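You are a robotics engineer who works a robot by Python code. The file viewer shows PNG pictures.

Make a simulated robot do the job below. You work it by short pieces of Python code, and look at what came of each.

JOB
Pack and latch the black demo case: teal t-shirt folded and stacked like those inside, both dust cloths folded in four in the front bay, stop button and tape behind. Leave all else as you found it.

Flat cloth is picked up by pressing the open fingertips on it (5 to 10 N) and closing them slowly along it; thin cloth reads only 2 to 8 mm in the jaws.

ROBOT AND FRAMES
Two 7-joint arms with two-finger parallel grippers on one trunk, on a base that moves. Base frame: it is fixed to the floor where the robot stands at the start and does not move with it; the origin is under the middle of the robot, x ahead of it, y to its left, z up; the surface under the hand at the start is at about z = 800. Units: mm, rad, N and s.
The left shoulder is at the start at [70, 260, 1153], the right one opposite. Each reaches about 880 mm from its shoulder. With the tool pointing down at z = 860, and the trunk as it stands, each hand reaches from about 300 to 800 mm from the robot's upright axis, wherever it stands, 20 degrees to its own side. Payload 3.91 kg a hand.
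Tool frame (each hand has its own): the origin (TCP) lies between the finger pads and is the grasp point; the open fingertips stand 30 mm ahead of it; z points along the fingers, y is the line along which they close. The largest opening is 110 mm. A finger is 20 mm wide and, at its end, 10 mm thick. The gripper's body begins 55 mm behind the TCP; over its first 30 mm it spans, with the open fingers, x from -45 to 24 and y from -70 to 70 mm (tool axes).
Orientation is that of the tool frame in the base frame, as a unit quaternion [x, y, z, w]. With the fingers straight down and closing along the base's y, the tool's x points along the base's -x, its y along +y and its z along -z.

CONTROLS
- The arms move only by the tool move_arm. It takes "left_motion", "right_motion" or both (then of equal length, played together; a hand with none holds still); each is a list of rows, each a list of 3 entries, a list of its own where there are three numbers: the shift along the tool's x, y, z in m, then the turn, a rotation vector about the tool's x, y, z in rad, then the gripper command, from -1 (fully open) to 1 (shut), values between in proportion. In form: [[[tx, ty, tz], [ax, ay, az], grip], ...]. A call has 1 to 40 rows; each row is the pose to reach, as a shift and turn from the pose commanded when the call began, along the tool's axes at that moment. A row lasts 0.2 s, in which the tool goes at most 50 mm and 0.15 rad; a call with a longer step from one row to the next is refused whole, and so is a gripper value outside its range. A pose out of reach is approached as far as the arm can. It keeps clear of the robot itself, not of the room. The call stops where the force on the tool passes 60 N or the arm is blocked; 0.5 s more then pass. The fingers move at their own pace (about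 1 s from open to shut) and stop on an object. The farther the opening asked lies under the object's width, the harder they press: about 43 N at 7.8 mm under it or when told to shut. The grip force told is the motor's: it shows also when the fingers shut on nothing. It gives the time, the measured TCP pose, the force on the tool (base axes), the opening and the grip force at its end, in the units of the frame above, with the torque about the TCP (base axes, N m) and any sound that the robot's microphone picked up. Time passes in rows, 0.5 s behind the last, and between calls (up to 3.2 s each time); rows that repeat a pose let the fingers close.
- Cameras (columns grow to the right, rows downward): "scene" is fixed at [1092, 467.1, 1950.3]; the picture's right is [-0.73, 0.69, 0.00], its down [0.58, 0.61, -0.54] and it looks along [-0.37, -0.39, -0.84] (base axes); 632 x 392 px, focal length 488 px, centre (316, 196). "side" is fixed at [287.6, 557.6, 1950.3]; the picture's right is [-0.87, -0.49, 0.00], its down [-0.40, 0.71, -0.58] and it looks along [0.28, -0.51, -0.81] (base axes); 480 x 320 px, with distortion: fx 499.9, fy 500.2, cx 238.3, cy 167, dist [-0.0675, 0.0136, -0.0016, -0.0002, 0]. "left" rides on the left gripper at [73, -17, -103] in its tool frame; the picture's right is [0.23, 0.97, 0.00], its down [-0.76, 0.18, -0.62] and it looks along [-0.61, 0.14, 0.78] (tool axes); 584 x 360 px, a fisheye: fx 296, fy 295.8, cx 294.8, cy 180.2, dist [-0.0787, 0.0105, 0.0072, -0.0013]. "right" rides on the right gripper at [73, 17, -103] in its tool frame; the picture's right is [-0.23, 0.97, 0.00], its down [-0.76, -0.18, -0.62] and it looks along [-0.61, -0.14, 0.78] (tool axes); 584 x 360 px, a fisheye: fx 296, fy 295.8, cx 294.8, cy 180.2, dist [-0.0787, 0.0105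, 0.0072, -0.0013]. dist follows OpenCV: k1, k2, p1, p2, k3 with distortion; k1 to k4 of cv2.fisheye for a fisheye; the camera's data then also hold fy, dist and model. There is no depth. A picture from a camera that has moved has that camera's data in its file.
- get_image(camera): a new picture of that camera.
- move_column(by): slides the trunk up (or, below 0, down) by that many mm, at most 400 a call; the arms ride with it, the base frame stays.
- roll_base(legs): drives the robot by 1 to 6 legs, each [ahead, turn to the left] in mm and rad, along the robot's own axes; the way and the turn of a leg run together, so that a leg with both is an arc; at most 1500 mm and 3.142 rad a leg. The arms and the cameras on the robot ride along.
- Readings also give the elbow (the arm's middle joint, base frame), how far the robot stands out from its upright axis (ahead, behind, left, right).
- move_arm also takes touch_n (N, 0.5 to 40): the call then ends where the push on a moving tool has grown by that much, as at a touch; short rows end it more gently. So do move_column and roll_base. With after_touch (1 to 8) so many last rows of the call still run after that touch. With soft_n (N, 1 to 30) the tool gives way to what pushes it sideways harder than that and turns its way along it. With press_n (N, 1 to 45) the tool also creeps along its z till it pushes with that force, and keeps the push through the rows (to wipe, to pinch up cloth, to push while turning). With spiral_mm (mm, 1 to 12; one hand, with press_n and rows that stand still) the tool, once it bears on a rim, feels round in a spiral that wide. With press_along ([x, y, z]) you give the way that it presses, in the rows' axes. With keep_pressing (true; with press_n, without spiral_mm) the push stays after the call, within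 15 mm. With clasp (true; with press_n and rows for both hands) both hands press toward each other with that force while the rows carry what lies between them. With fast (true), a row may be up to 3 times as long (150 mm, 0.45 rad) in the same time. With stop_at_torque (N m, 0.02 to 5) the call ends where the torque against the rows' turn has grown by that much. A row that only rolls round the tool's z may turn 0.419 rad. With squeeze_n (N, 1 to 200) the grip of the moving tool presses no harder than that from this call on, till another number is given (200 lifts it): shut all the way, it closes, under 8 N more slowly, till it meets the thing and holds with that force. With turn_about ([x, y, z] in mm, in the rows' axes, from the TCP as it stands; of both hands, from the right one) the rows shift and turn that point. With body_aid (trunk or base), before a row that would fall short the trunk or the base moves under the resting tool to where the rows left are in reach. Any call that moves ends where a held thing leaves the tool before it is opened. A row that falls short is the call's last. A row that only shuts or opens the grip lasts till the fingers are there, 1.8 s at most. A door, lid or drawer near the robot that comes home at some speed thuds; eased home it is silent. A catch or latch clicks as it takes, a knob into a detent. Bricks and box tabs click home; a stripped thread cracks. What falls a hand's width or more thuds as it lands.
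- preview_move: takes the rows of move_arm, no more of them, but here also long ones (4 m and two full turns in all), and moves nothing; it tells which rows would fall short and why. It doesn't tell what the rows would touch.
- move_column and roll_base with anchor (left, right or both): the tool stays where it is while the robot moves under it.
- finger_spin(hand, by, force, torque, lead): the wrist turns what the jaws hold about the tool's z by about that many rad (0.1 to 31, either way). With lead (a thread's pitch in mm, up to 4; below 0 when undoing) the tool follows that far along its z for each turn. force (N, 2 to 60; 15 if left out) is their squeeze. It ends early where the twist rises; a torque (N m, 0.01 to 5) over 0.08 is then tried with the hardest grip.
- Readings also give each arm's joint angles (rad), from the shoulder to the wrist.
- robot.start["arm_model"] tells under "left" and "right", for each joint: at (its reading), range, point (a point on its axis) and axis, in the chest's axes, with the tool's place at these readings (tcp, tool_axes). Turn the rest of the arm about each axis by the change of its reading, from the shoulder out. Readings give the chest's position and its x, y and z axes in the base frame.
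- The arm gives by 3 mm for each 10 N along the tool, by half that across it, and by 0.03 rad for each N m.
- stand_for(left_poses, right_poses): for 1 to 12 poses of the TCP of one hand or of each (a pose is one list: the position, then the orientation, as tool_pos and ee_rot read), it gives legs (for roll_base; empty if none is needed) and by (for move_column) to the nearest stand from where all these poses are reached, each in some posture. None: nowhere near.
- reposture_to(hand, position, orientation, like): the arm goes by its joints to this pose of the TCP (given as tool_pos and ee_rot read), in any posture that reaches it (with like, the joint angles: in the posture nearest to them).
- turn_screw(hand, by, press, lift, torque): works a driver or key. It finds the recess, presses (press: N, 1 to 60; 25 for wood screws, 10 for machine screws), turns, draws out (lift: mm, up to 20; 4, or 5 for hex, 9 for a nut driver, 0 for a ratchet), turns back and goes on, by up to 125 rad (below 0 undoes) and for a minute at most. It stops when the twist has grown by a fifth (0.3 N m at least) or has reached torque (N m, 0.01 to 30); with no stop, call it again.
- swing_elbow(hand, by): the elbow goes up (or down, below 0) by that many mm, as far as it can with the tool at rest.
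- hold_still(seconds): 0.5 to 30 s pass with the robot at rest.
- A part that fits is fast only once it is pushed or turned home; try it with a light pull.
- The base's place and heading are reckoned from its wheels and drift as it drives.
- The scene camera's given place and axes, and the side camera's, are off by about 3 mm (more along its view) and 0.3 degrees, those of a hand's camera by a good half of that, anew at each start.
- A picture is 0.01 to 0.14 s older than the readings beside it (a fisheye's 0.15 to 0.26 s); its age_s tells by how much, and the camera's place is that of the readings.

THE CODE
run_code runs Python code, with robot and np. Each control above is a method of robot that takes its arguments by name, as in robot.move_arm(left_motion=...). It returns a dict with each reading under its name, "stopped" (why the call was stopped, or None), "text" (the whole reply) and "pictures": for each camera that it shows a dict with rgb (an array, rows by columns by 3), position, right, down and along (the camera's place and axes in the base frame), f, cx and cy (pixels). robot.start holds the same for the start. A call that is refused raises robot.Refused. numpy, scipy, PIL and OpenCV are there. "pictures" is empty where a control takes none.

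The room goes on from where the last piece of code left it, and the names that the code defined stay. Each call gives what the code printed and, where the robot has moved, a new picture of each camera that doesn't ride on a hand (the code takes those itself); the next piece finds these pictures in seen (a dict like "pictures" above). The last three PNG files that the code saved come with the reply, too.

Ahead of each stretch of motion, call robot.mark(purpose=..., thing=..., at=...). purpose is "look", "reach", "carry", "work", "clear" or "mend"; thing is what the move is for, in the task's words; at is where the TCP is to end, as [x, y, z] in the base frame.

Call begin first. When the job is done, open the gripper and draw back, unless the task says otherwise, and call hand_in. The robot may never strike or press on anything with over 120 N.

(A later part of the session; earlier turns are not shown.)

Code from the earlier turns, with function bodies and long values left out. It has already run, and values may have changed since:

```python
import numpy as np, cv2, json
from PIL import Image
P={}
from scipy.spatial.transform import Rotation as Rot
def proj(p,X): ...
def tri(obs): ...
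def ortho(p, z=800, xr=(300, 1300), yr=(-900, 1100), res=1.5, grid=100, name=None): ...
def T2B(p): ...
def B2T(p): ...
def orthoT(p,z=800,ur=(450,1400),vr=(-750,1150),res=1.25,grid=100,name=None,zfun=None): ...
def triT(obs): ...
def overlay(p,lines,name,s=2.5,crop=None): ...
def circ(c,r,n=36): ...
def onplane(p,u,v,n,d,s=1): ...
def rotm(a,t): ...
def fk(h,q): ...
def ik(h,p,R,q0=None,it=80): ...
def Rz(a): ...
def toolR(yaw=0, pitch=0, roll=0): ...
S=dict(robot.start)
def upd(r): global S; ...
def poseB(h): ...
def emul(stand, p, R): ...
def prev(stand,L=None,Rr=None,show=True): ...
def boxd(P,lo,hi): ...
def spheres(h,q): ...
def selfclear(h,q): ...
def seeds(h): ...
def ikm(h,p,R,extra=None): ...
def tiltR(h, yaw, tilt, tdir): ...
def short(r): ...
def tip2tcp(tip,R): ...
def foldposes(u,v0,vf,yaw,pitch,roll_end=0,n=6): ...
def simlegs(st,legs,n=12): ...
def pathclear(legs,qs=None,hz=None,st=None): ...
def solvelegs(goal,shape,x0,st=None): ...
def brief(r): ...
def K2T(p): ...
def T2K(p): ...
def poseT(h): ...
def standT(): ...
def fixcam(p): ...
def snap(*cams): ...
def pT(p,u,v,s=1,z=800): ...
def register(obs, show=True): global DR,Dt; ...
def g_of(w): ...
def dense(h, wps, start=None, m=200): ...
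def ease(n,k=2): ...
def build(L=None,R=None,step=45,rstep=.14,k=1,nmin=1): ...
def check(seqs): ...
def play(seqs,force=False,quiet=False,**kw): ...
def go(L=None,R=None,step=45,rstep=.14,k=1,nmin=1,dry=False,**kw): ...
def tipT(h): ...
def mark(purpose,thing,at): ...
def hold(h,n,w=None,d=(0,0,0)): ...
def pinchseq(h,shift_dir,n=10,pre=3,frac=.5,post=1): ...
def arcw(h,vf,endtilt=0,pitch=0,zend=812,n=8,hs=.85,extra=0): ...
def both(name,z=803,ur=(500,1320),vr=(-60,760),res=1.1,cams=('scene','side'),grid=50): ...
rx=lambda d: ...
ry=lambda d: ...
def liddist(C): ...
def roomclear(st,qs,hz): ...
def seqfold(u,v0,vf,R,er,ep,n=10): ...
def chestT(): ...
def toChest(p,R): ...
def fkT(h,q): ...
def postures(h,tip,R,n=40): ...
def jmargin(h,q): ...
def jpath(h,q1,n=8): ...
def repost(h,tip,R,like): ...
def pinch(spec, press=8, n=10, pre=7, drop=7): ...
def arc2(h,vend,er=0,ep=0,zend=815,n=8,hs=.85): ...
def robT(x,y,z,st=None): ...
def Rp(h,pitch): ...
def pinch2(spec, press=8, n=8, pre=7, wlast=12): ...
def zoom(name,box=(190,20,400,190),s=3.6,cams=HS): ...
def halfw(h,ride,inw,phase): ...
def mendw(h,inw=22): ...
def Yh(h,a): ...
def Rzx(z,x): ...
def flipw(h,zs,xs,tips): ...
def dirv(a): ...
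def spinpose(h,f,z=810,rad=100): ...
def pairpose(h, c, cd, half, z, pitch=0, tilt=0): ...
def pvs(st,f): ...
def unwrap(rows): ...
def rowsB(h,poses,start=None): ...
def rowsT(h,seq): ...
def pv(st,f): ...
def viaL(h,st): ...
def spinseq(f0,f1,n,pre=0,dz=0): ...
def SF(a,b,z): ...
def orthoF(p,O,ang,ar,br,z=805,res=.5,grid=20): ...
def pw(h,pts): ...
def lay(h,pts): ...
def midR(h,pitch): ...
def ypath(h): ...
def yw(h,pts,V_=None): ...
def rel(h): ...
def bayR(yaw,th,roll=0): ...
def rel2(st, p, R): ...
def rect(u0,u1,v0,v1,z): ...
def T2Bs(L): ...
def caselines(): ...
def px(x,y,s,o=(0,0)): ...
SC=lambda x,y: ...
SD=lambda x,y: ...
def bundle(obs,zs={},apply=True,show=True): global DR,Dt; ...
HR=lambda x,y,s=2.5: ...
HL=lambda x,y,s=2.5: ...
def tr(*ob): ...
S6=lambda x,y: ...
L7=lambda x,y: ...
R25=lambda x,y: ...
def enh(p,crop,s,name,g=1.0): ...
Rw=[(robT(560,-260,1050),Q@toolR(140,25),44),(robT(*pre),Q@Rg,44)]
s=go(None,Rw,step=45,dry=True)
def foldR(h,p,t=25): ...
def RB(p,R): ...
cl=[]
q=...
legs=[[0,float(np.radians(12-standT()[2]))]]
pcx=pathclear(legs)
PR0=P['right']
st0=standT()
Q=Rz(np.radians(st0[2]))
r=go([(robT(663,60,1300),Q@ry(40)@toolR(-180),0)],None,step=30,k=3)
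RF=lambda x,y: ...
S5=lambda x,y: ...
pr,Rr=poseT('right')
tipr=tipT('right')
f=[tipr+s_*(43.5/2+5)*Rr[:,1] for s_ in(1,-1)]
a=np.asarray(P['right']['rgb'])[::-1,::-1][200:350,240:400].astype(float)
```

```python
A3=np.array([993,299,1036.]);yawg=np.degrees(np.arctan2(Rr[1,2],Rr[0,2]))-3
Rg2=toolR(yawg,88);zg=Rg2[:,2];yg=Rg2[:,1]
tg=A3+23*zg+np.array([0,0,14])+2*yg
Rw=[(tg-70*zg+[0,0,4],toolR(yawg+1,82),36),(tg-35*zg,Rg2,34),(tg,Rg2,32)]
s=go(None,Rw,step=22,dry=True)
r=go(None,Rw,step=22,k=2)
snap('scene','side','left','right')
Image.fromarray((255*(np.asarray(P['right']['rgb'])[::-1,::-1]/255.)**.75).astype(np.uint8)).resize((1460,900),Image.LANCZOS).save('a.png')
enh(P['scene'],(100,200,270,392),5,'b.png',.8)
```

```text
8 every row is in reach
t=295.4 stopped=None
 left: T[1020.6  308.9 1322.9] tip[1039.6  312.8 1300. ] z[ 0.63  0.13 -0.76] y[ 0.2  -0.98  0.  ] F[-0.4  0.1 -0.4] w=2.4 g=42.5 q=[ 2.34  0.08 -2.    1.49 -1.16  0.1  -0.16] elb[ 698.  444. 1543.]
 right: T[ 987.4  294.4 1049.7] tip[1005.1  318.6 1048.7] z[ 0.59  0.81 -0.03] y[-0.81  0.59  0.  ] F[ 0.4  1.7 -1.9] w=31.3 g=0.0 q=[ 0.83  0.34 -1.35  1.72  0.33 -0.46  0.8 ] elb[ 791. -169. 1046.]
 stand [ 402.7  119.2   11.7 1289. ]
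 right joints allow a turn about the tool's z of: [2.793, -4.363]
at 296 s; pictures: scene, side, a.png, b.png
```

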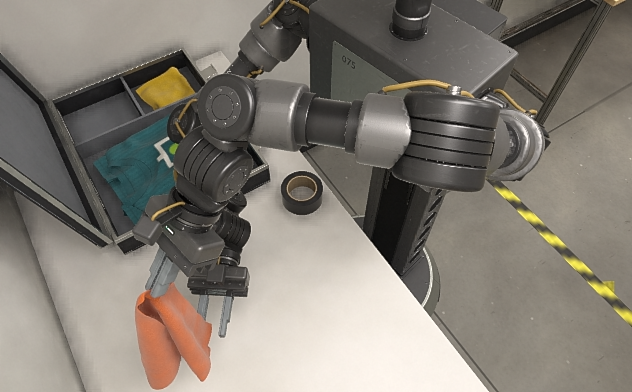

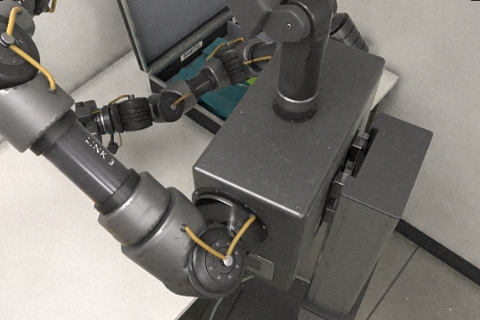

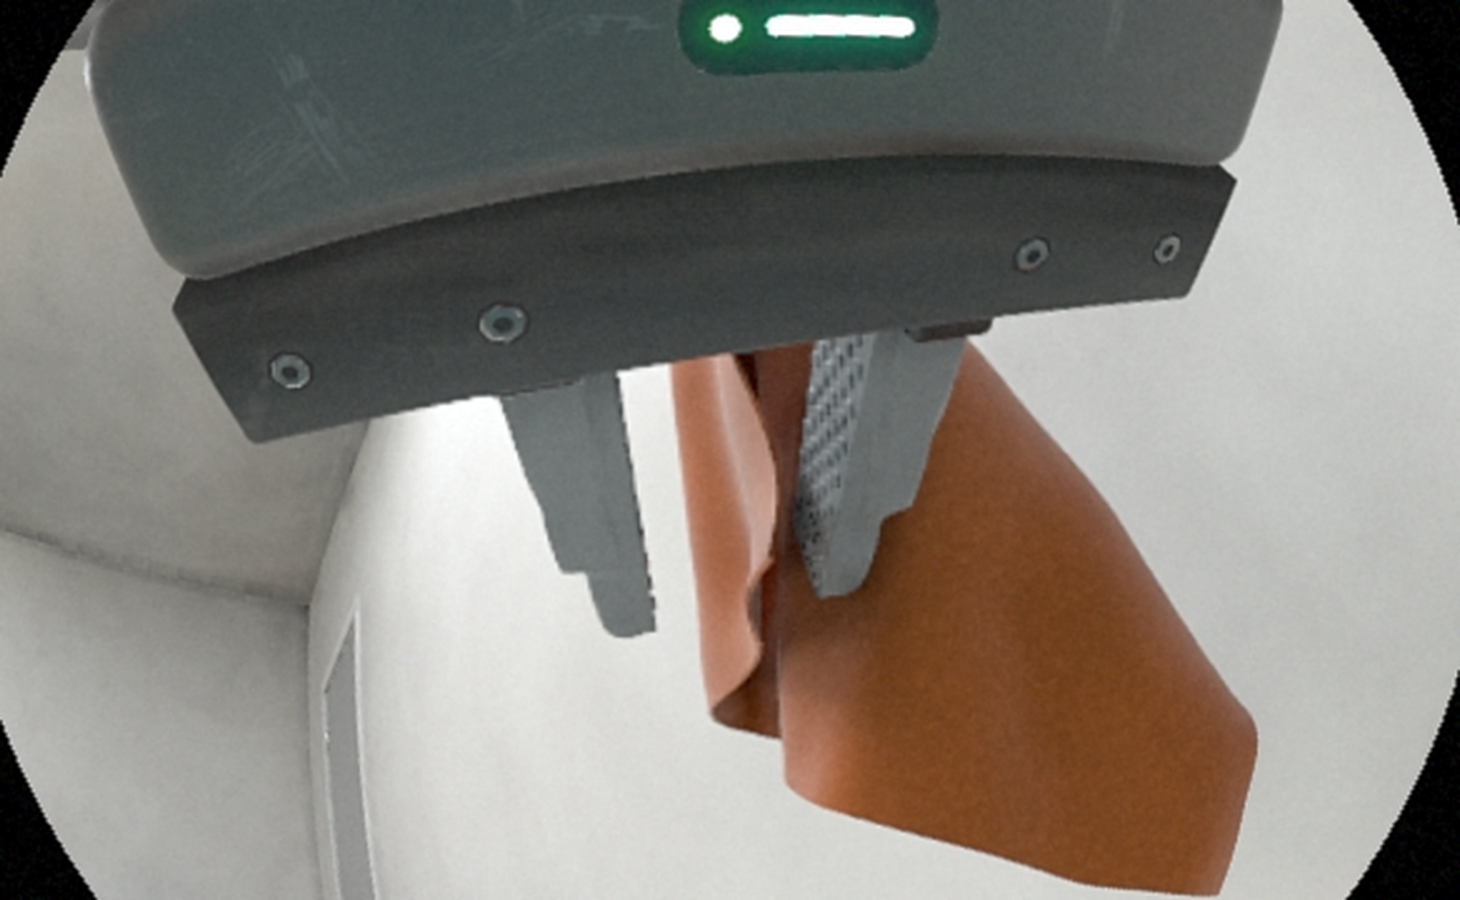

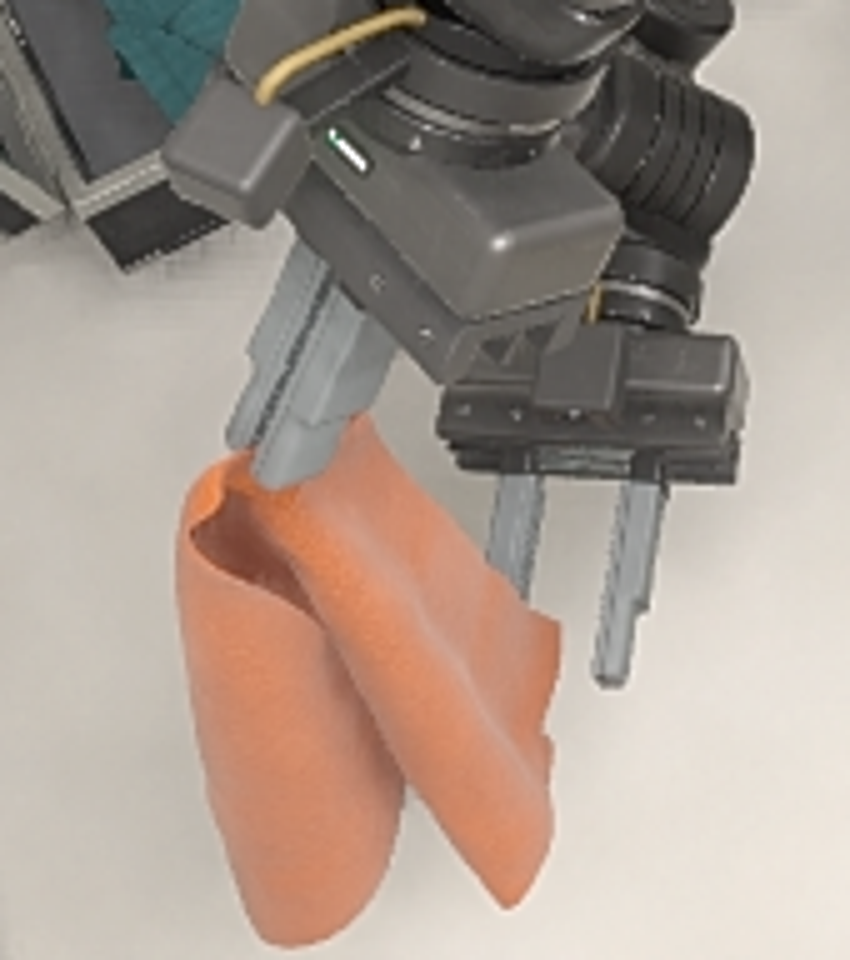

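```python
pr,Rr=poseT('right');tipr=tipT('right')
X,e=tr(RF(770,562),S5(559,622));loc=Rr.T@(X-tipr);print(X,e,loc.round(1))
assert -30<loc[2]<-12
r=play({'right':[(pr-3*Rr[:,1],Rr,0)]*2})
snap('scene','side','left','right')
Image.fromarray((255*(np.asarray(P['right']['rgb'])[::-1,::-1]/255.)**.75).astype(np.uint8)).resize((1460,900),Image.LANCZOS).save('a.png')
enh(P['scene'],(100,200,270,392),5,'b.png',.8)
```

```text
[ 994.3  296.9 1034.4] [2.1, 2.1] [ 15.1  -4.1 -23.4]
t=297.1 stopped=None
 left: T[1020.7  308.9 1322.9] tip[1039.7  312.7 1300. ] z[ 0.63  0.13 -0.76] y[ 0.2  -0.98  0.  ] F[-0.4  0.  -0.5] w=2.4 g=43.1 q=[ 2.34  0.08 -2.    1.49 -1.16  0.1  -0.16] elb[ 698.  444. 1543.]
 right: T[ 989.8  293.  1050.1] tip[1007.4  317.2 1049.1] z[ 0.59  0.81 -0.03] y[-0.81  0.59  0.  ] F[ 0.5  1.6 -2.2] w=1.9 g=43.0 q=[ 0.83  0.34 -1.35  1.72  0.32 -0.46  0.81] elb[ 793. -171. 1047.]
 stand [ 402.7  119.1   11.7 1289. ]
 right joints allow a turn about the tool's z of: [2.793, -4.363]
at 298 s; pictures: scene, side, a.png, b.png
```

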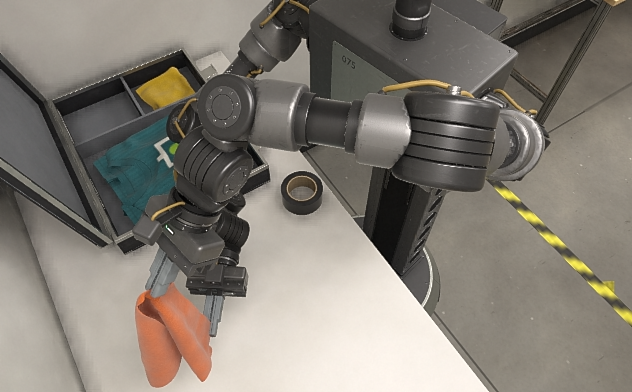

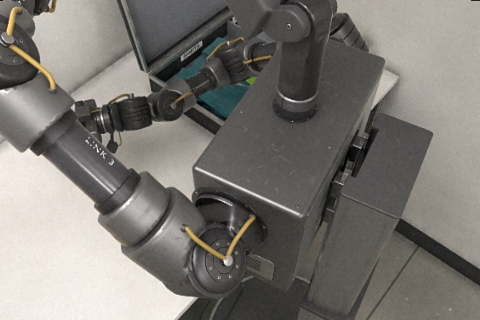

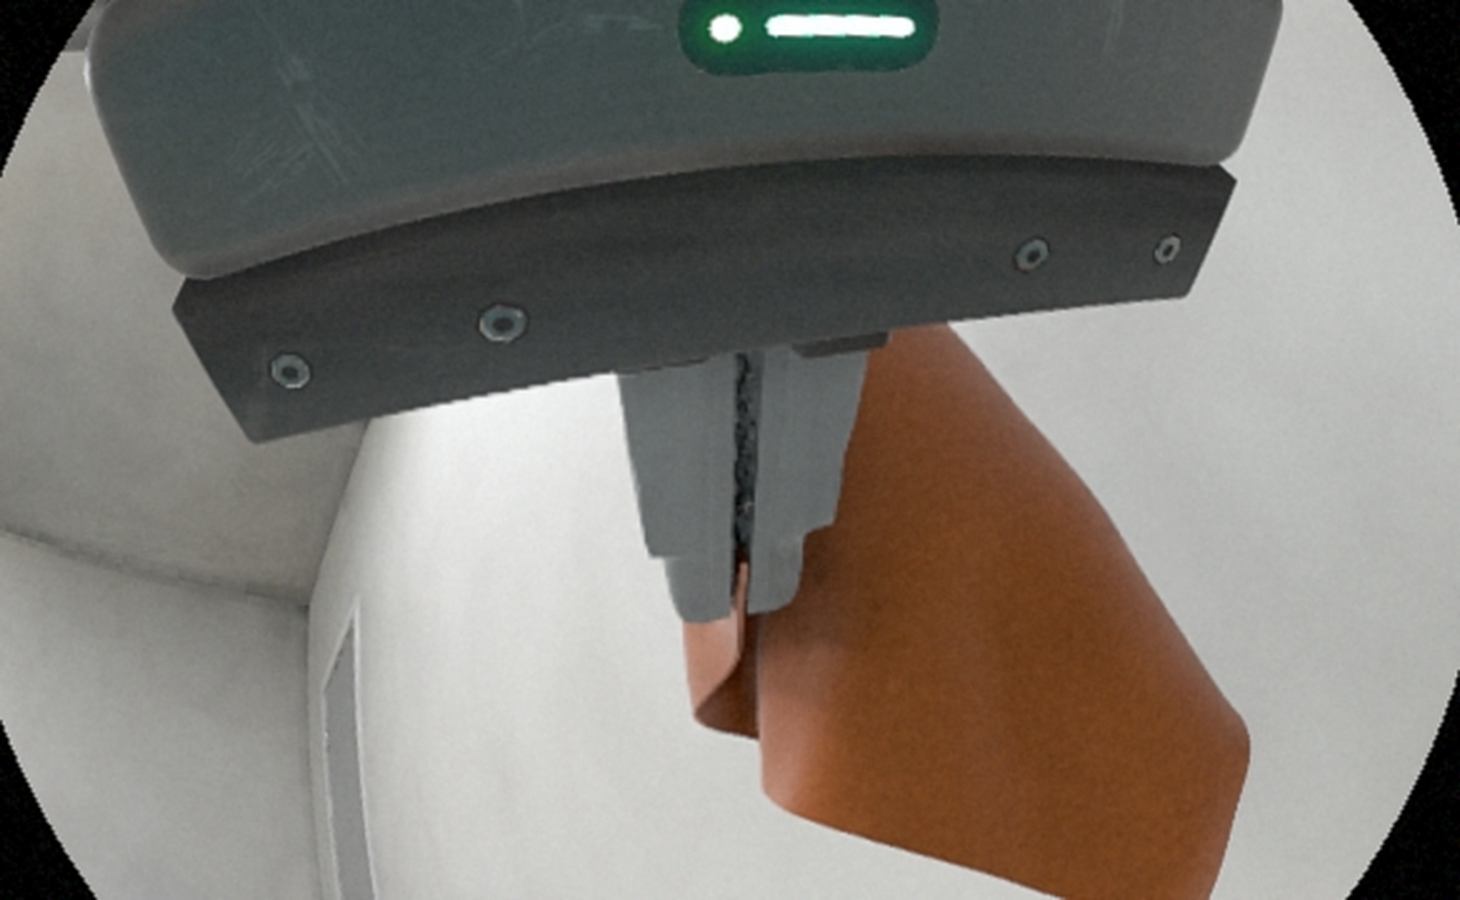

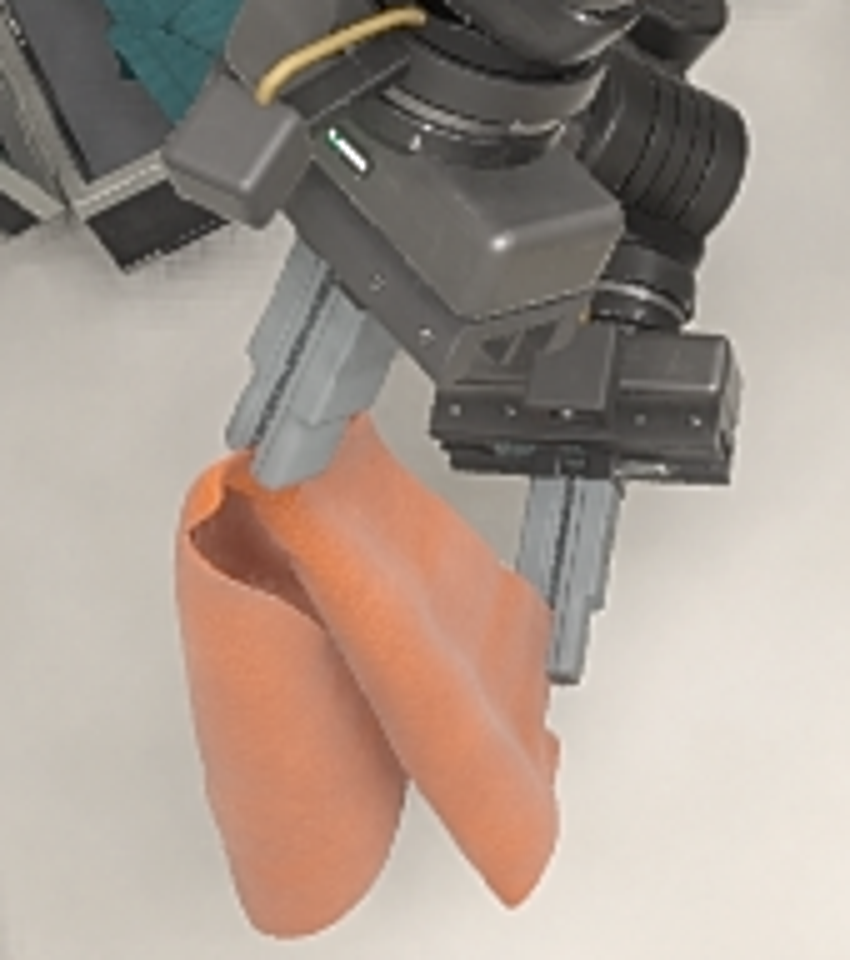

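```python
from scipy.spatial.transform import Slerp
STO=standT();QO=Rz(np.radians(STO[2]))
def rob(p): return QO.T@(np.array(p,float)-[STO[0],STO[1],0])
def tab(x,y,z): return robT(x,y,z,STO)
def oR(h,p,t): return QO@foldR(h,p,t)
l0,r0=tipT('left'),tipT('right');m0=(l0+r0)/2;d0=l0-r0;m1=tab(560,-8,1125);d1=QO@np.array([0,247,-11.])
ax=np.cross(d0,d1);ang=np.arccos(d0@d1/np.linalg.norm(d0)/np.linalg.norm(d1));ax/=np.linalg.norm(ax)
sl={h:Slerp([0,1],Rot.from_matrix([poseT(h)[1],R])) for h,R in (('left',oR('left',8,35)),('right',oR('right',8,5)))}
Lw=[];Rw=[]
for t in np.linspace(0,1,9)[1:]:
    d=Rot.from_rotvec(ax*ang*t).apply(d0);d*=247/np.linalg.norm(d);m=m0+(m1-m0)*t
    Lw.append((m+d/2,sl['left'](t).as_matrix(),0,10));Rw.append((m-d/2,sl['right'](t).as_matrix(),0,10))
s=go(Lw,Rw,step=28,rstep=.11,k=2,dry=True)
mark('work','orange dust cloth',m1+[0,0,28])
r=go(Lw,Rw,step=28,rstep=.11,k=2)
snap('scene','side','left','right')
Image.fromarray(np.vstack([np.hstack([P['left']['rgb'],P['right']['rgb']]).astype(np.uint8)])).resize((1752,540),Image.LANCZOS).save('a.png')
enh(P['scene'],(100,160,330,392),4,'b.png',.8)
```

```text
20 every row is in reach
t=302.2 stopped=None
 left: T[ 919.7  360.9 1144.9] tip[ 926.5  344.8 1120.6] z[ 0.23 -0.54 -0.81] y[0.97 0.21 0.14] F[ 0.  -0.6 -0.4] w=2.4 g=43.4 q=[ 1.76  0.68 -1.61  1.81 -0.98  0.27  1.23] elb[ 691.  658. 1346.]
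 right: T[ 974.1  101.1 1159.8] tip[ 977.6  104.5 1130.2] z[ 0.11  0.11 -0.99] y[-0.97 -0.2  -0.14] F[-0.4  0.5 -0.3] w=1.9 g=43.2 q=[ 2.02  0.36 -1.84  1.71 -1.28  0.29  1.37] elb[ 849. -167. 1441.]
 stand [ 402.8  119.2   11.7 1289.1]
 left joints allow a turn about the tool's z of: [4.363, -1.745]
 right joints allow a turn about the tool's z of: [1.571, -4.538]
at 303 s; pictures: scene, side, a.png, b.png
```

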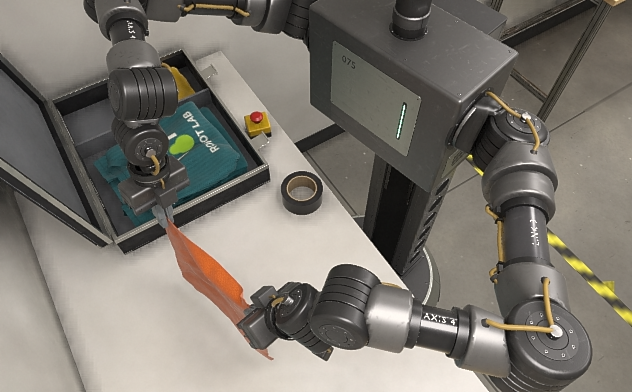

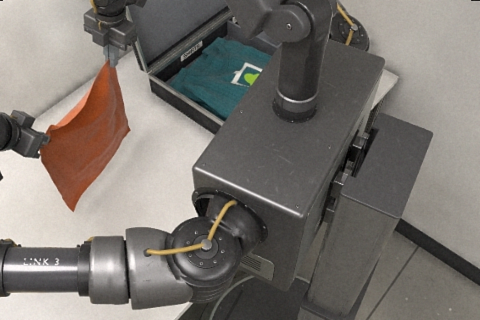

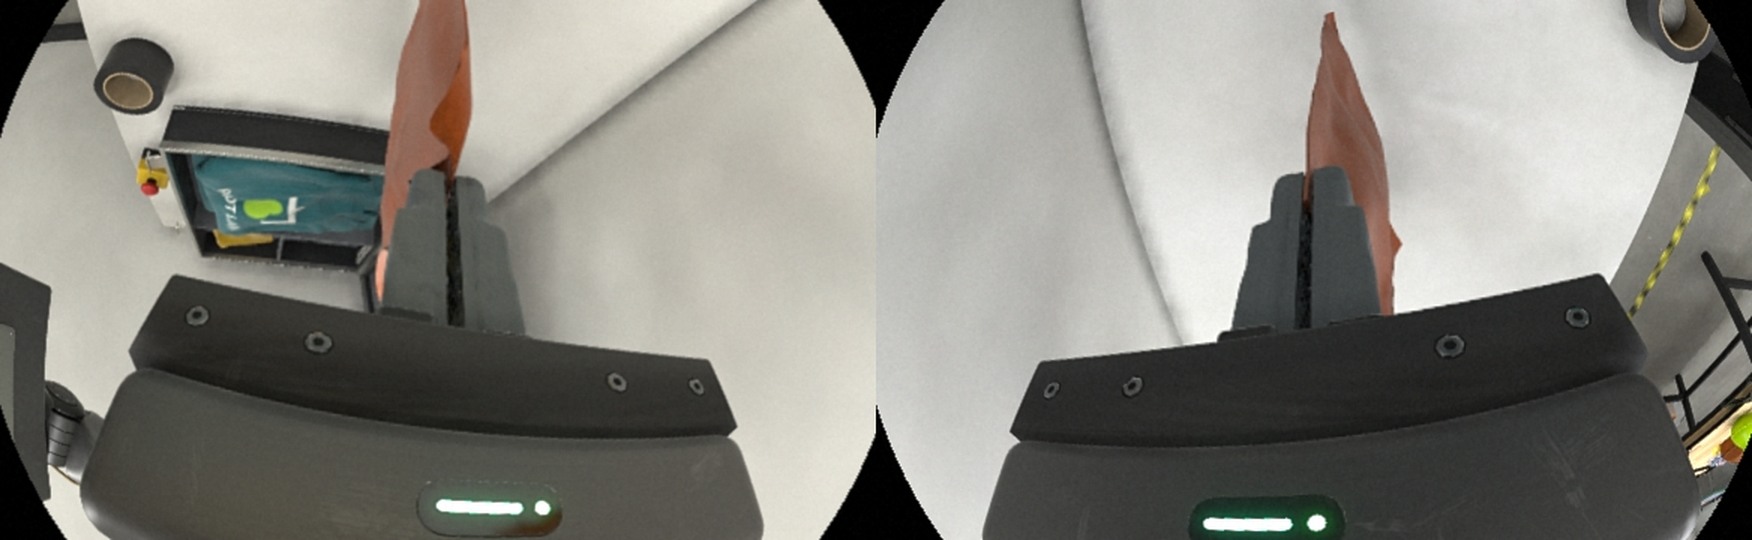

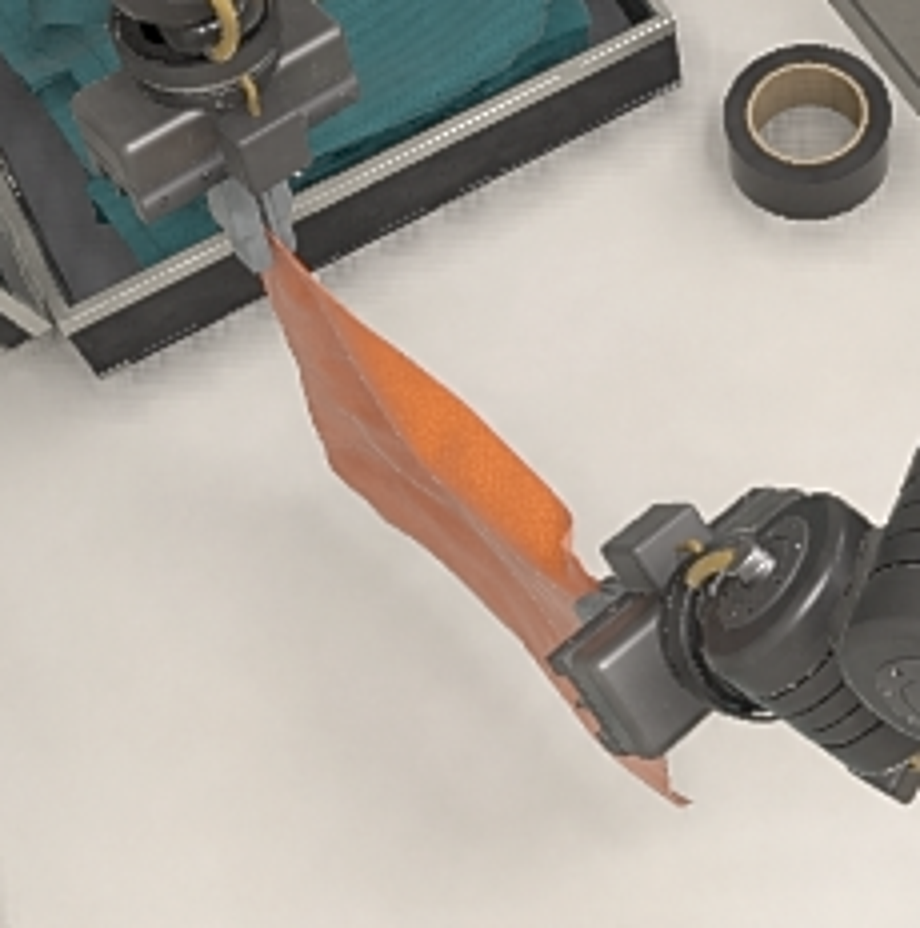

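```python
YO={'left':115.5,'right':-131.5}
def ow(h,pts,w=0):
    # (x, z, pitch, lie): lie 0 = sheet upright, 1 = sheet lying toward the robot
    out=[]
    for x,z,p,lie in pts:
        if h=='left': out.append((tab(x+11*np.sin(lie*np.pi/2),YO[h],z-11*np.cos(lie*np.pi/2)),oR(h,p,35-10*lie),w))
        else: out.append((tab(x,YO[h],z),oR(h,p,5),w))
    return out
p1=[(522,1098,6,0),(520,1084,4,0),(545,1058,2,0),(610,1000,0,0),(675,936,0,0)]
p2=[(640,908,10,.1),(590,862,22,.4),(546,824,32,.9)]
print(go(ow('left',p1+p2),ow('right',p1+p2),step=24,dry=True) is None)
r=go(ow('left',p1),ow('right',p1),step=22,k=2)
snap('scene','side','left','right')
Image.fromarray(np.vstack([np.hstack([P['left']['rgb'],P['right']['rgb']]).astype(np.uint8)])).resize((1752,540),Image.LANCZOS).save('a.png')
def robortho(name,cams,xr=(440,760),yr=(-200,200),z=802,res=.75):
    Image.fromarray(np.hstack([orthoF(P[c],STO[:2],STO[2],xr,yr,z=z,res=res,grid=50) for c in cams])).save(name)
robortho('b.png',('left','right','side'))
```

```text
25 every row is in reach
False
t=307.2 stopped=None
 left: T[1036.2  387.3  948.9] tip[1039.7  370.5  924.3] z[ 0.12 -0.56 -0.82] y[ 0.98  0.21 -0.  ] F[-0.1 -0.7 -0.3] w=2.4 g=43.0 q=[ 1.47  0.29 -1.88  0.85 -0.84  0.63  0.76] elb[ 771.  535. 1243.]
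 right: T[1091.3  125.9  966.8] tip[1090.8  128.4  936.9] z[-0.01  0.09 -1.  ] y[-0.98 -0.2  -0.  ] F[-0.7  0.3 -0.3] w=1.9 g=42.7 q=[ 1.64  0.01 -2.21  0.78 -1.06  0.55  0.89] elb[ 875.  -36. 1296.]
 stand [ 402.6  119.3   11.7 1289.5]
 left joints allow a turn about the tool's z of: [4.363, -2.967]
 right joints allow a turn about the tool's z of: [2.618, -4.189]
at 308 s; pictures: scene, side, a.png, b.png
```

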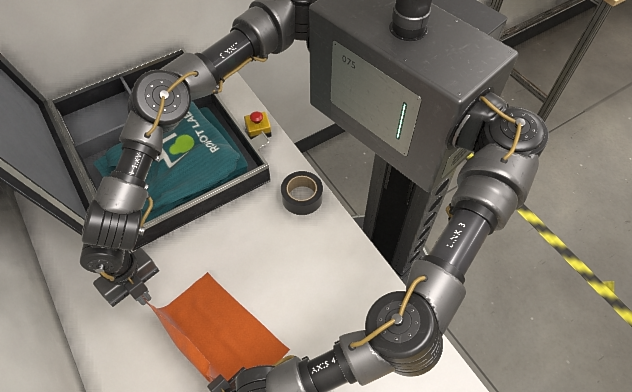

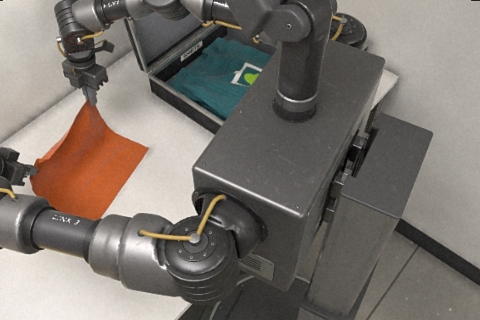

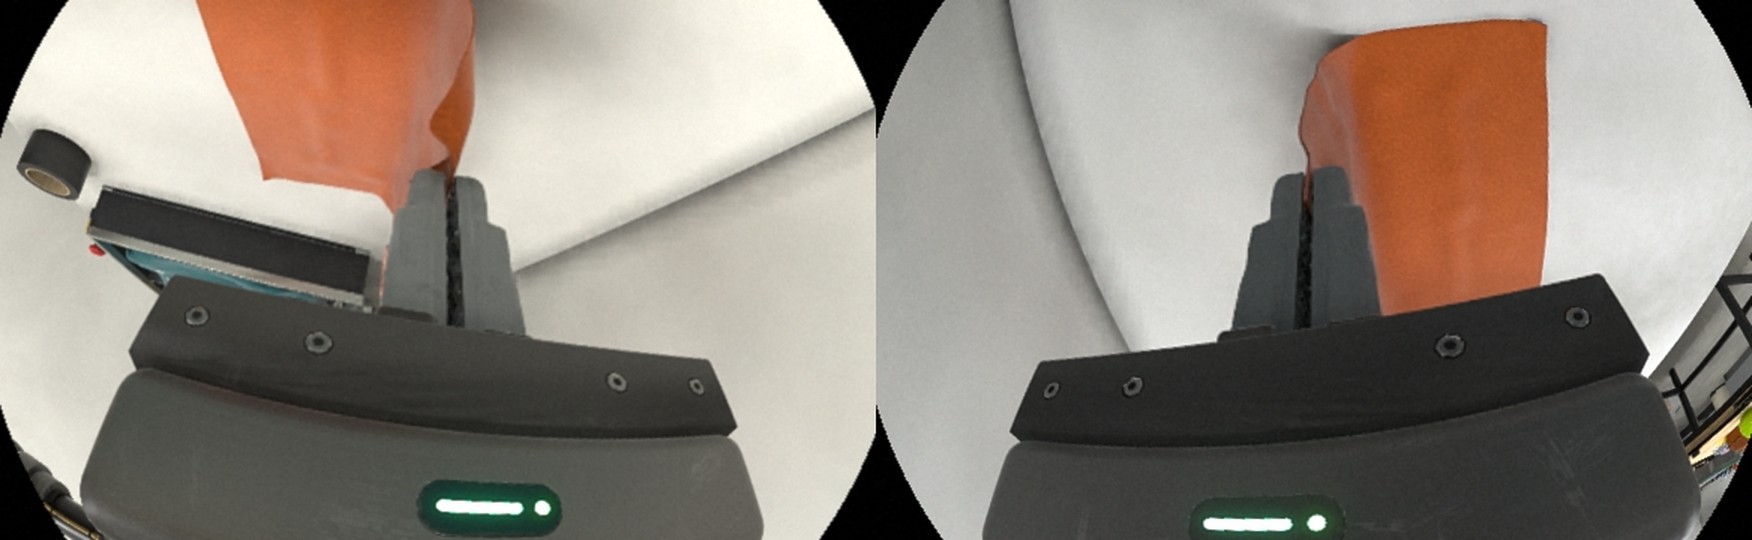

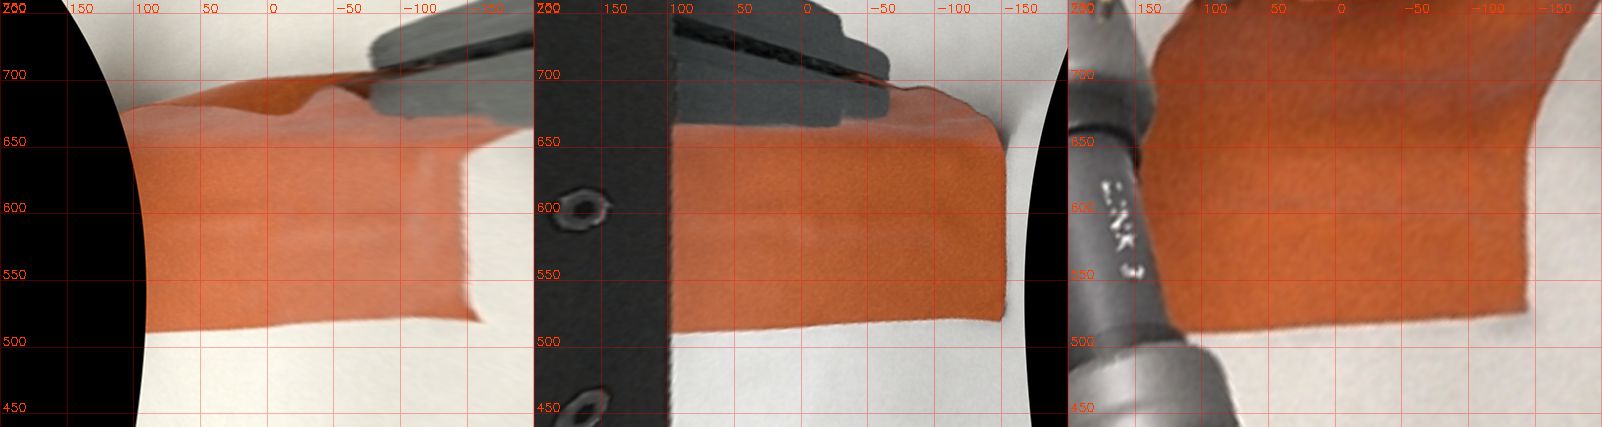

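```python
Lw=[(tab(645,115,900),oR('left',10,33),0),(tab(594,114,858),oR('left',22,29),0),(tab(556,113,830),oR('left',31,25),0),(tab(547,113,821),oR('left',33,24),0)]
Rw=[(tab(644,-132,910),oR('right',10,5),0),(tab(594,-133,864),oR('right',22,5),0),(tab(557,-134,831),oR('right',33,5),0),(tab(548,-134,820),oR('right',36,5),0)]
def lowest(tip,R,w=0):
    pts=[(x,y,-85) for x in(-45,24) for y in(-70,70)]+[(x,y,0) for x in(-10,10) for y in(-w/2-10,w/2+10)]+[(73+a,b,-133+c) for a in(-20,20) for b in(-40,40) for c in(-20,20)]
    return round(min((np.array(tip)+R@np.array(p))[2] for p in pts),1)
print(lowest(*Lw[-1][:2],30),lowest(*Rw[-1][:2],30))
r=go(Lw,Rw,step=18,k=2)
snap('scene','side','left','right')
Image.fromarray(np.vstack([np.hstack([P['left']['rgb'],P['right']['rgb']]).astype(np.uint8)])).resize((1752,540),Image.LANCZOS).save('a.png')
robortho('b.png',('right','scene','side'))
```

```text
804.0 804.6
t=311.0 stopped=None
 left: T[897.9 349.8 844.5] tip[915.  340.8 821.6] z[ 0.57 -0.3  -0.76] y[0.82 0.17 0.55] F[-0.2 -0.4 -0.2] w=2.4 g=42.8 q=[ 1.16  0.62 -1.89  1.81 -0.29 -0.62  0.57] elb[ 679.  638. 1149.]
 right: T[949.8  92.7 844.3] tip[966.5  98.8 820.1] z[ 0.56  0.2  -0.81] y[-0.79 -0.17 -0.59] F[-0.7  1.1 -0.7] w=1.9 g=42.8 q=[ 1.38  0.37 -2.15  1.83 -0.68 -0.92  1.2 ] elb[ 870. -171. 1201.]
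 stand [ 402.6  119.2   11.7 1288.1]
 left joints allow a turn about the tool's z of: [3.84, -3.665]
 right joints allow a turn about the tool's z of: [5.061, -4.363]
at 311 s; pictures: scene, side, a.png, b.png
```

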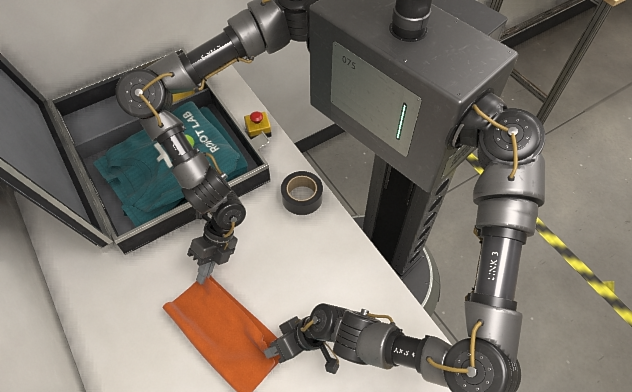

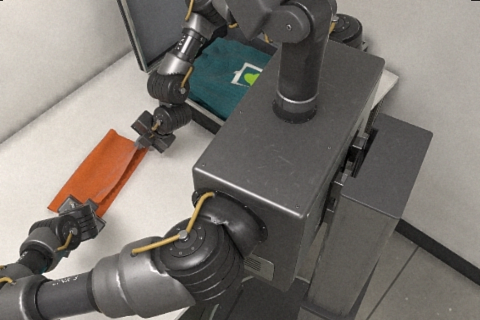

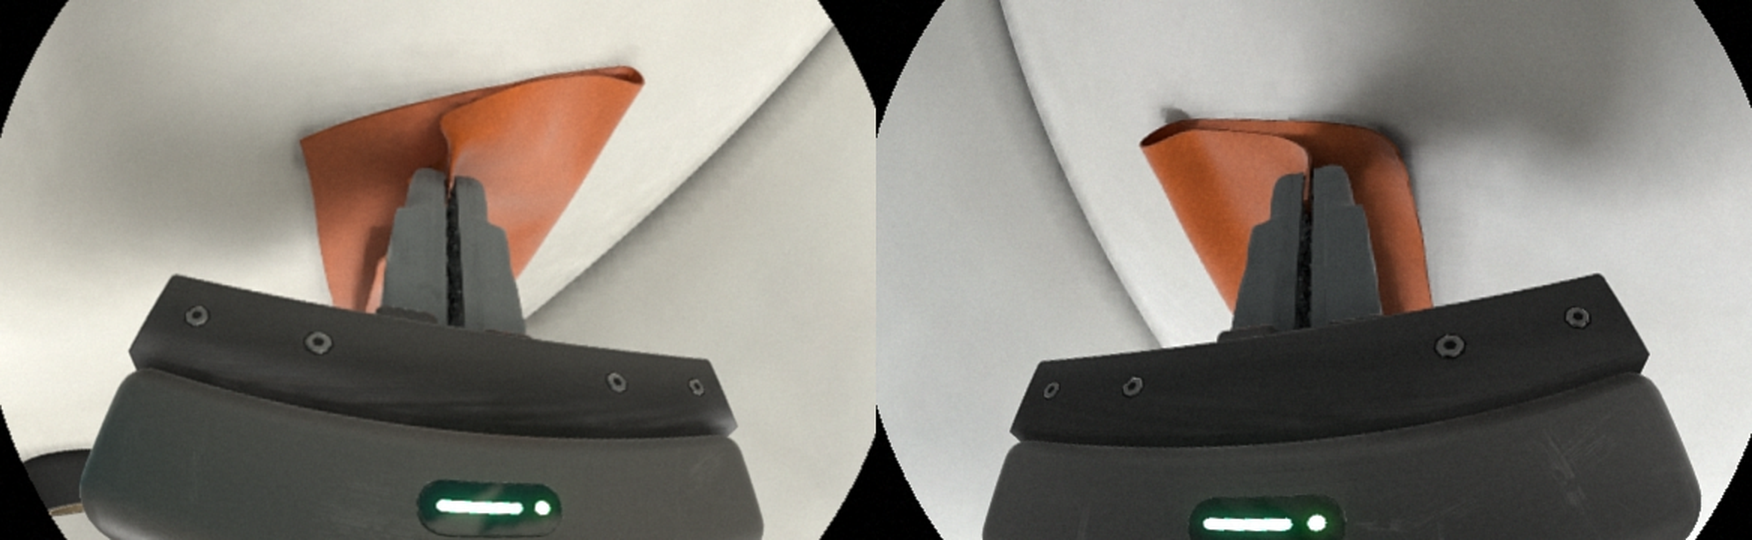

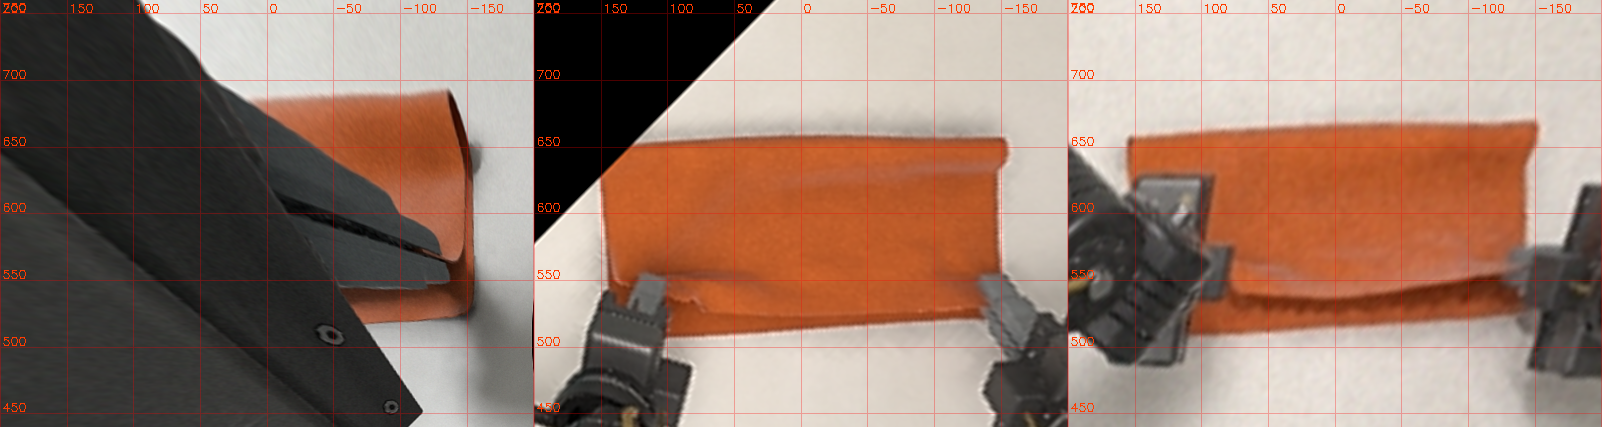

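```python
Lw=[(tab(541,114,821),oR('left',33,24),0,25),(tab(538,115,825),oR('left',33,24),28,55),(tab(518,140,846),oR('left',32,22),44,50),(tab(500,175,905),oR('left',25,15),46,70),(tab(450,290,1000),oR('left',10,0),46,220)]
Rw=[(tab(546,-134,820),oR('right',36,5),0,25),(tab(544,-136,825),oR('right',36,5),28,55),(tab(530,-162,842),oR('right',34,5),44,50),(tab(535,-155,900),QO@ry(22)@toolR(105),48,70),(tab(578,-5,925),QO@toolR(180),52,220)]
print(lowest(*Lw[1][:2],28),lowest(*Rw[1][:2],28),lowest(*Lw[2][:2],44),lowest(*Rw[2][:2],44))
mark('clear','orange dust cloth',tab(578,-5,955))
r=go(Lw,Rw,step=30)
snap('scene','side','left','right')
Image.fromarray(np.vstack([np.hstack([P['left']['rgb'],P['right']['rgb']]).astype(np.uint8)])).resize((1752,540),Image.LANCZOS).save('a.png')
robortho('b.png',('right','scene','side'))
```

```text
808.5 810.2 825.9 823.4
t=316.3 stopped=None
 left: T[ 778.7  494.6 1028.7] tip[783.8 495.7 999.2] z[ 0.17  0.04 -0.98] y[0.96 0.2  0.17] F[-0.1 -0.  -0.2] w=44.8 g=0.1 q=[ 1.88  0.78 -2.02  2.27 -1.23 -0.15  1.44] elb[ 656.  685. 1364.]
 right: T[969.7 232.4 955. ] tip[969.7 232.4 925. ] z[ 0.  0. -1.] y[ 0.2  -0.98 -0.  ] F[-0.4  0.3  0.1] w=50.8 g=0.2 q=[ 1.7  -0.15 -2.2   1.16 -1.01  0.37 -0.2 ] elb[ 856.   23. 1321.]
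 stand [ 402.7  119.3   11.7 1289.1]
 left joints allow a turn about the tool's z of: [4.363, -1.571]
 right joints allow a turn about the tool's z of: [3.491, -2.967]
at 316 s; pictures: scene, side, a.png, b.png
```

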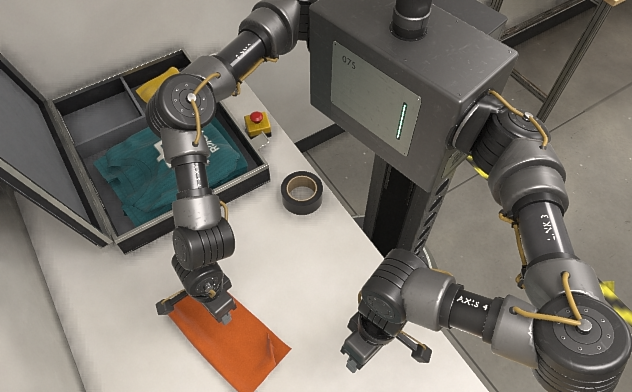

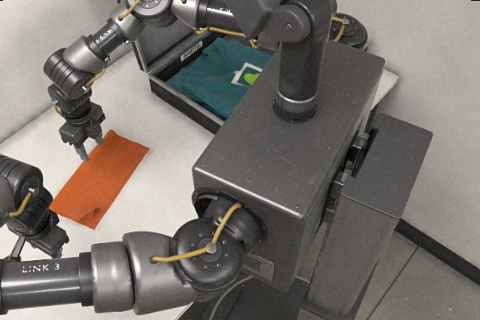

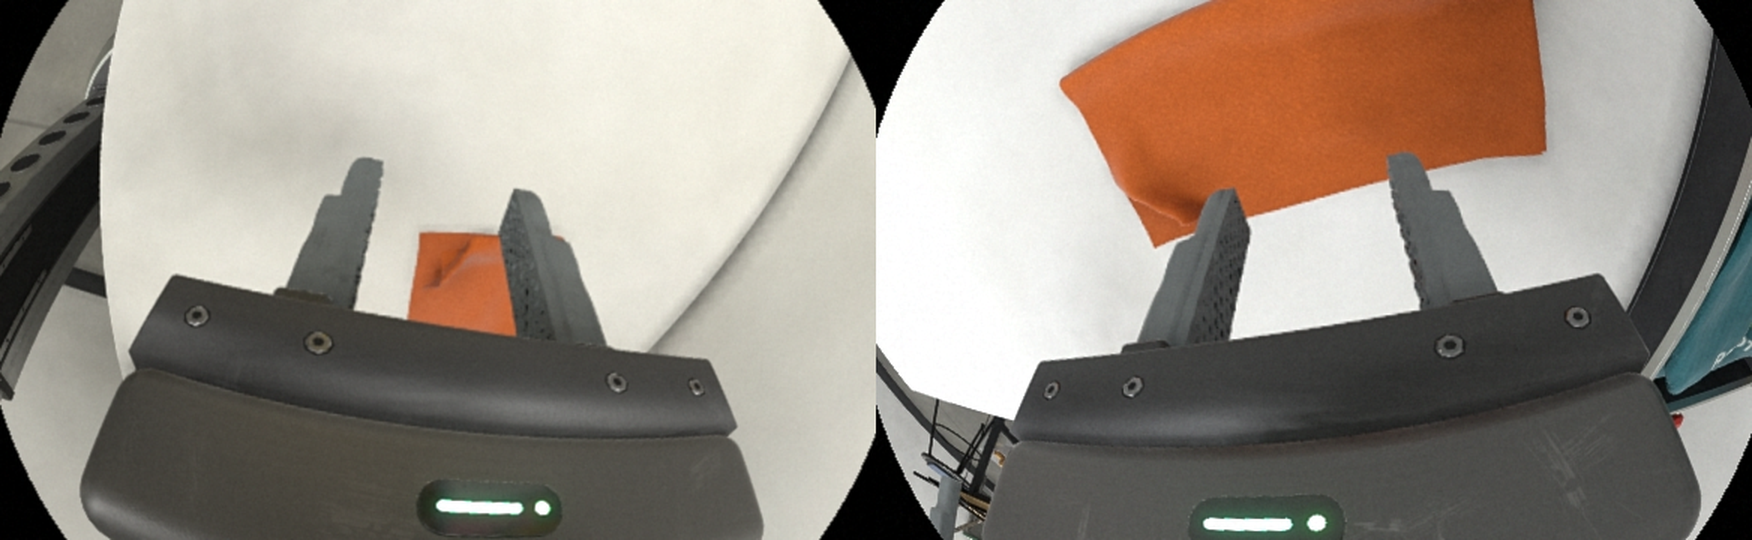

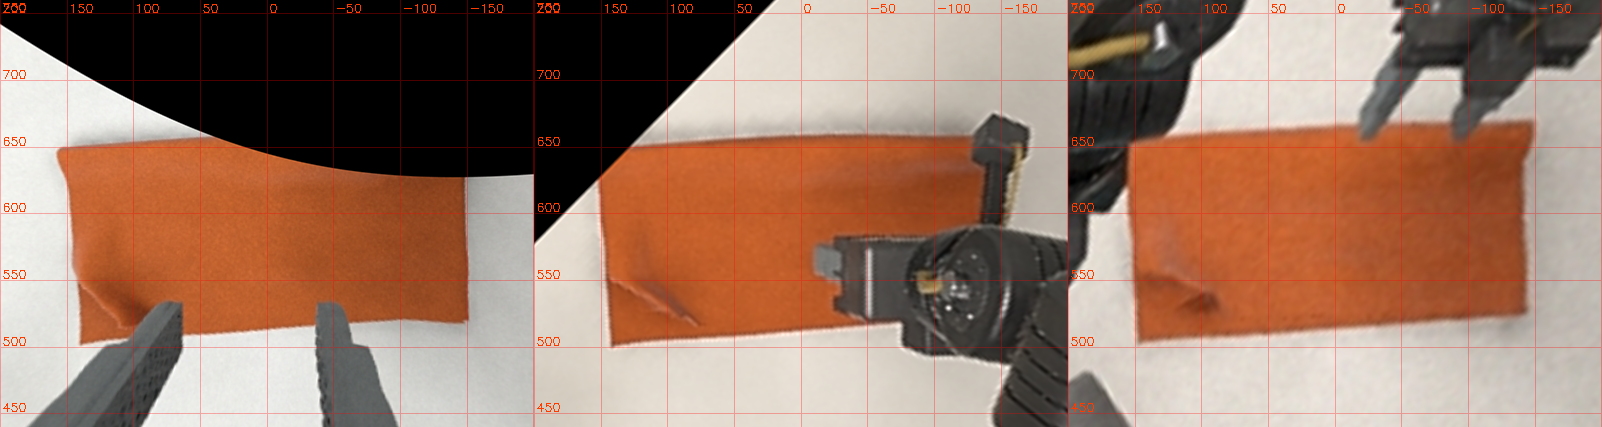

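```python
Rm=QO@toolR(183)
mark('reach','orange dust cloth',tab(583,-1,833))
r=go(None,[(tab(582,-1,850),Rm,76),(tab(583,-1,808),Rm,76)],step=35)
r=pinch2({'right':(tab(583,-1,802.5),Rm,76,(0,0,0),0)},press=8,n=9,pre=6,wlast=14)
snap('left','right')
Image.fromarray(np.vstack([np.hstack([P['left']['rgb'],P['right']['rgb']]).astype(np.uint8)])).resize((1752,540),Image.LANCZOS).save('a.png')
```

```text
t=317.7 stopped=None
 left: T[ 778.7  494.7 1028.7] tip[783.8 495.8 999.2] z[ 0.17  0.04 -0.98] y[0.96 0.2  0.17] F[-0.2  0.1 -0.2] w=44.8 g=0.0 q=[ 1.88  0.78 -2.02  2.27 -1.23 -0.15  1.44] elb[ 656.  685. 1364.]
 right: T[973.5 236.4 837.6] tip[973.4 236.5 807.6] z[-0.01  0.   -1.  ] y[ 0.26 -0.97 -0.  ] F[-0.4  0.5 -0.3] w=75.9 g=0.1 q=[ 1.4  -0.24 -2.2   0.76 -1.03  0.29 -0.49] elb[ 835.   52. 1209.]
 stand [ 402.7  119.5   11.7 1288.8]
 right joints allow a turn about the tool's z of: [5.061, -2.793]
t=323.7 stopped=None
 left: T[ 778.   494.2 1029.3] tip[783.2 495.2 999.8] z[ 0.17  0.04 -0.98] y[0.96 0.2  0.18] F[-0.3  0.  -0.1] w=44.8 g=0.1 q=[ 1.88  0.78 -2.02  2.27 -1.23 -0.15  1.44] elb[ 656.  685. 1364.]
 right: T[974.1 237.2 831.7] tip[974.4 237.2 801.7] z[ 0.01  0.   -1.  ] y[ 0.25 -0.97  0.  ] F[-0.   0.7  7.9] w=7.0 g=39.1 q=[ 1.38 -0.25 -2.21  0.75 -1.02  0.27 -0.48] elb[ 832.   54. 1204.]
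 stand [ 401.7  118.9   11.7 1288.8]
 left_mean force: [-0.17, 0.18, -0.11]
 right_mean force: [-0.61, 0.3, 8.36]
 right joints allow a turn about the tool's z of: [5.061, -2.793]
at 324 s; pictures: scene, side, a.png
```

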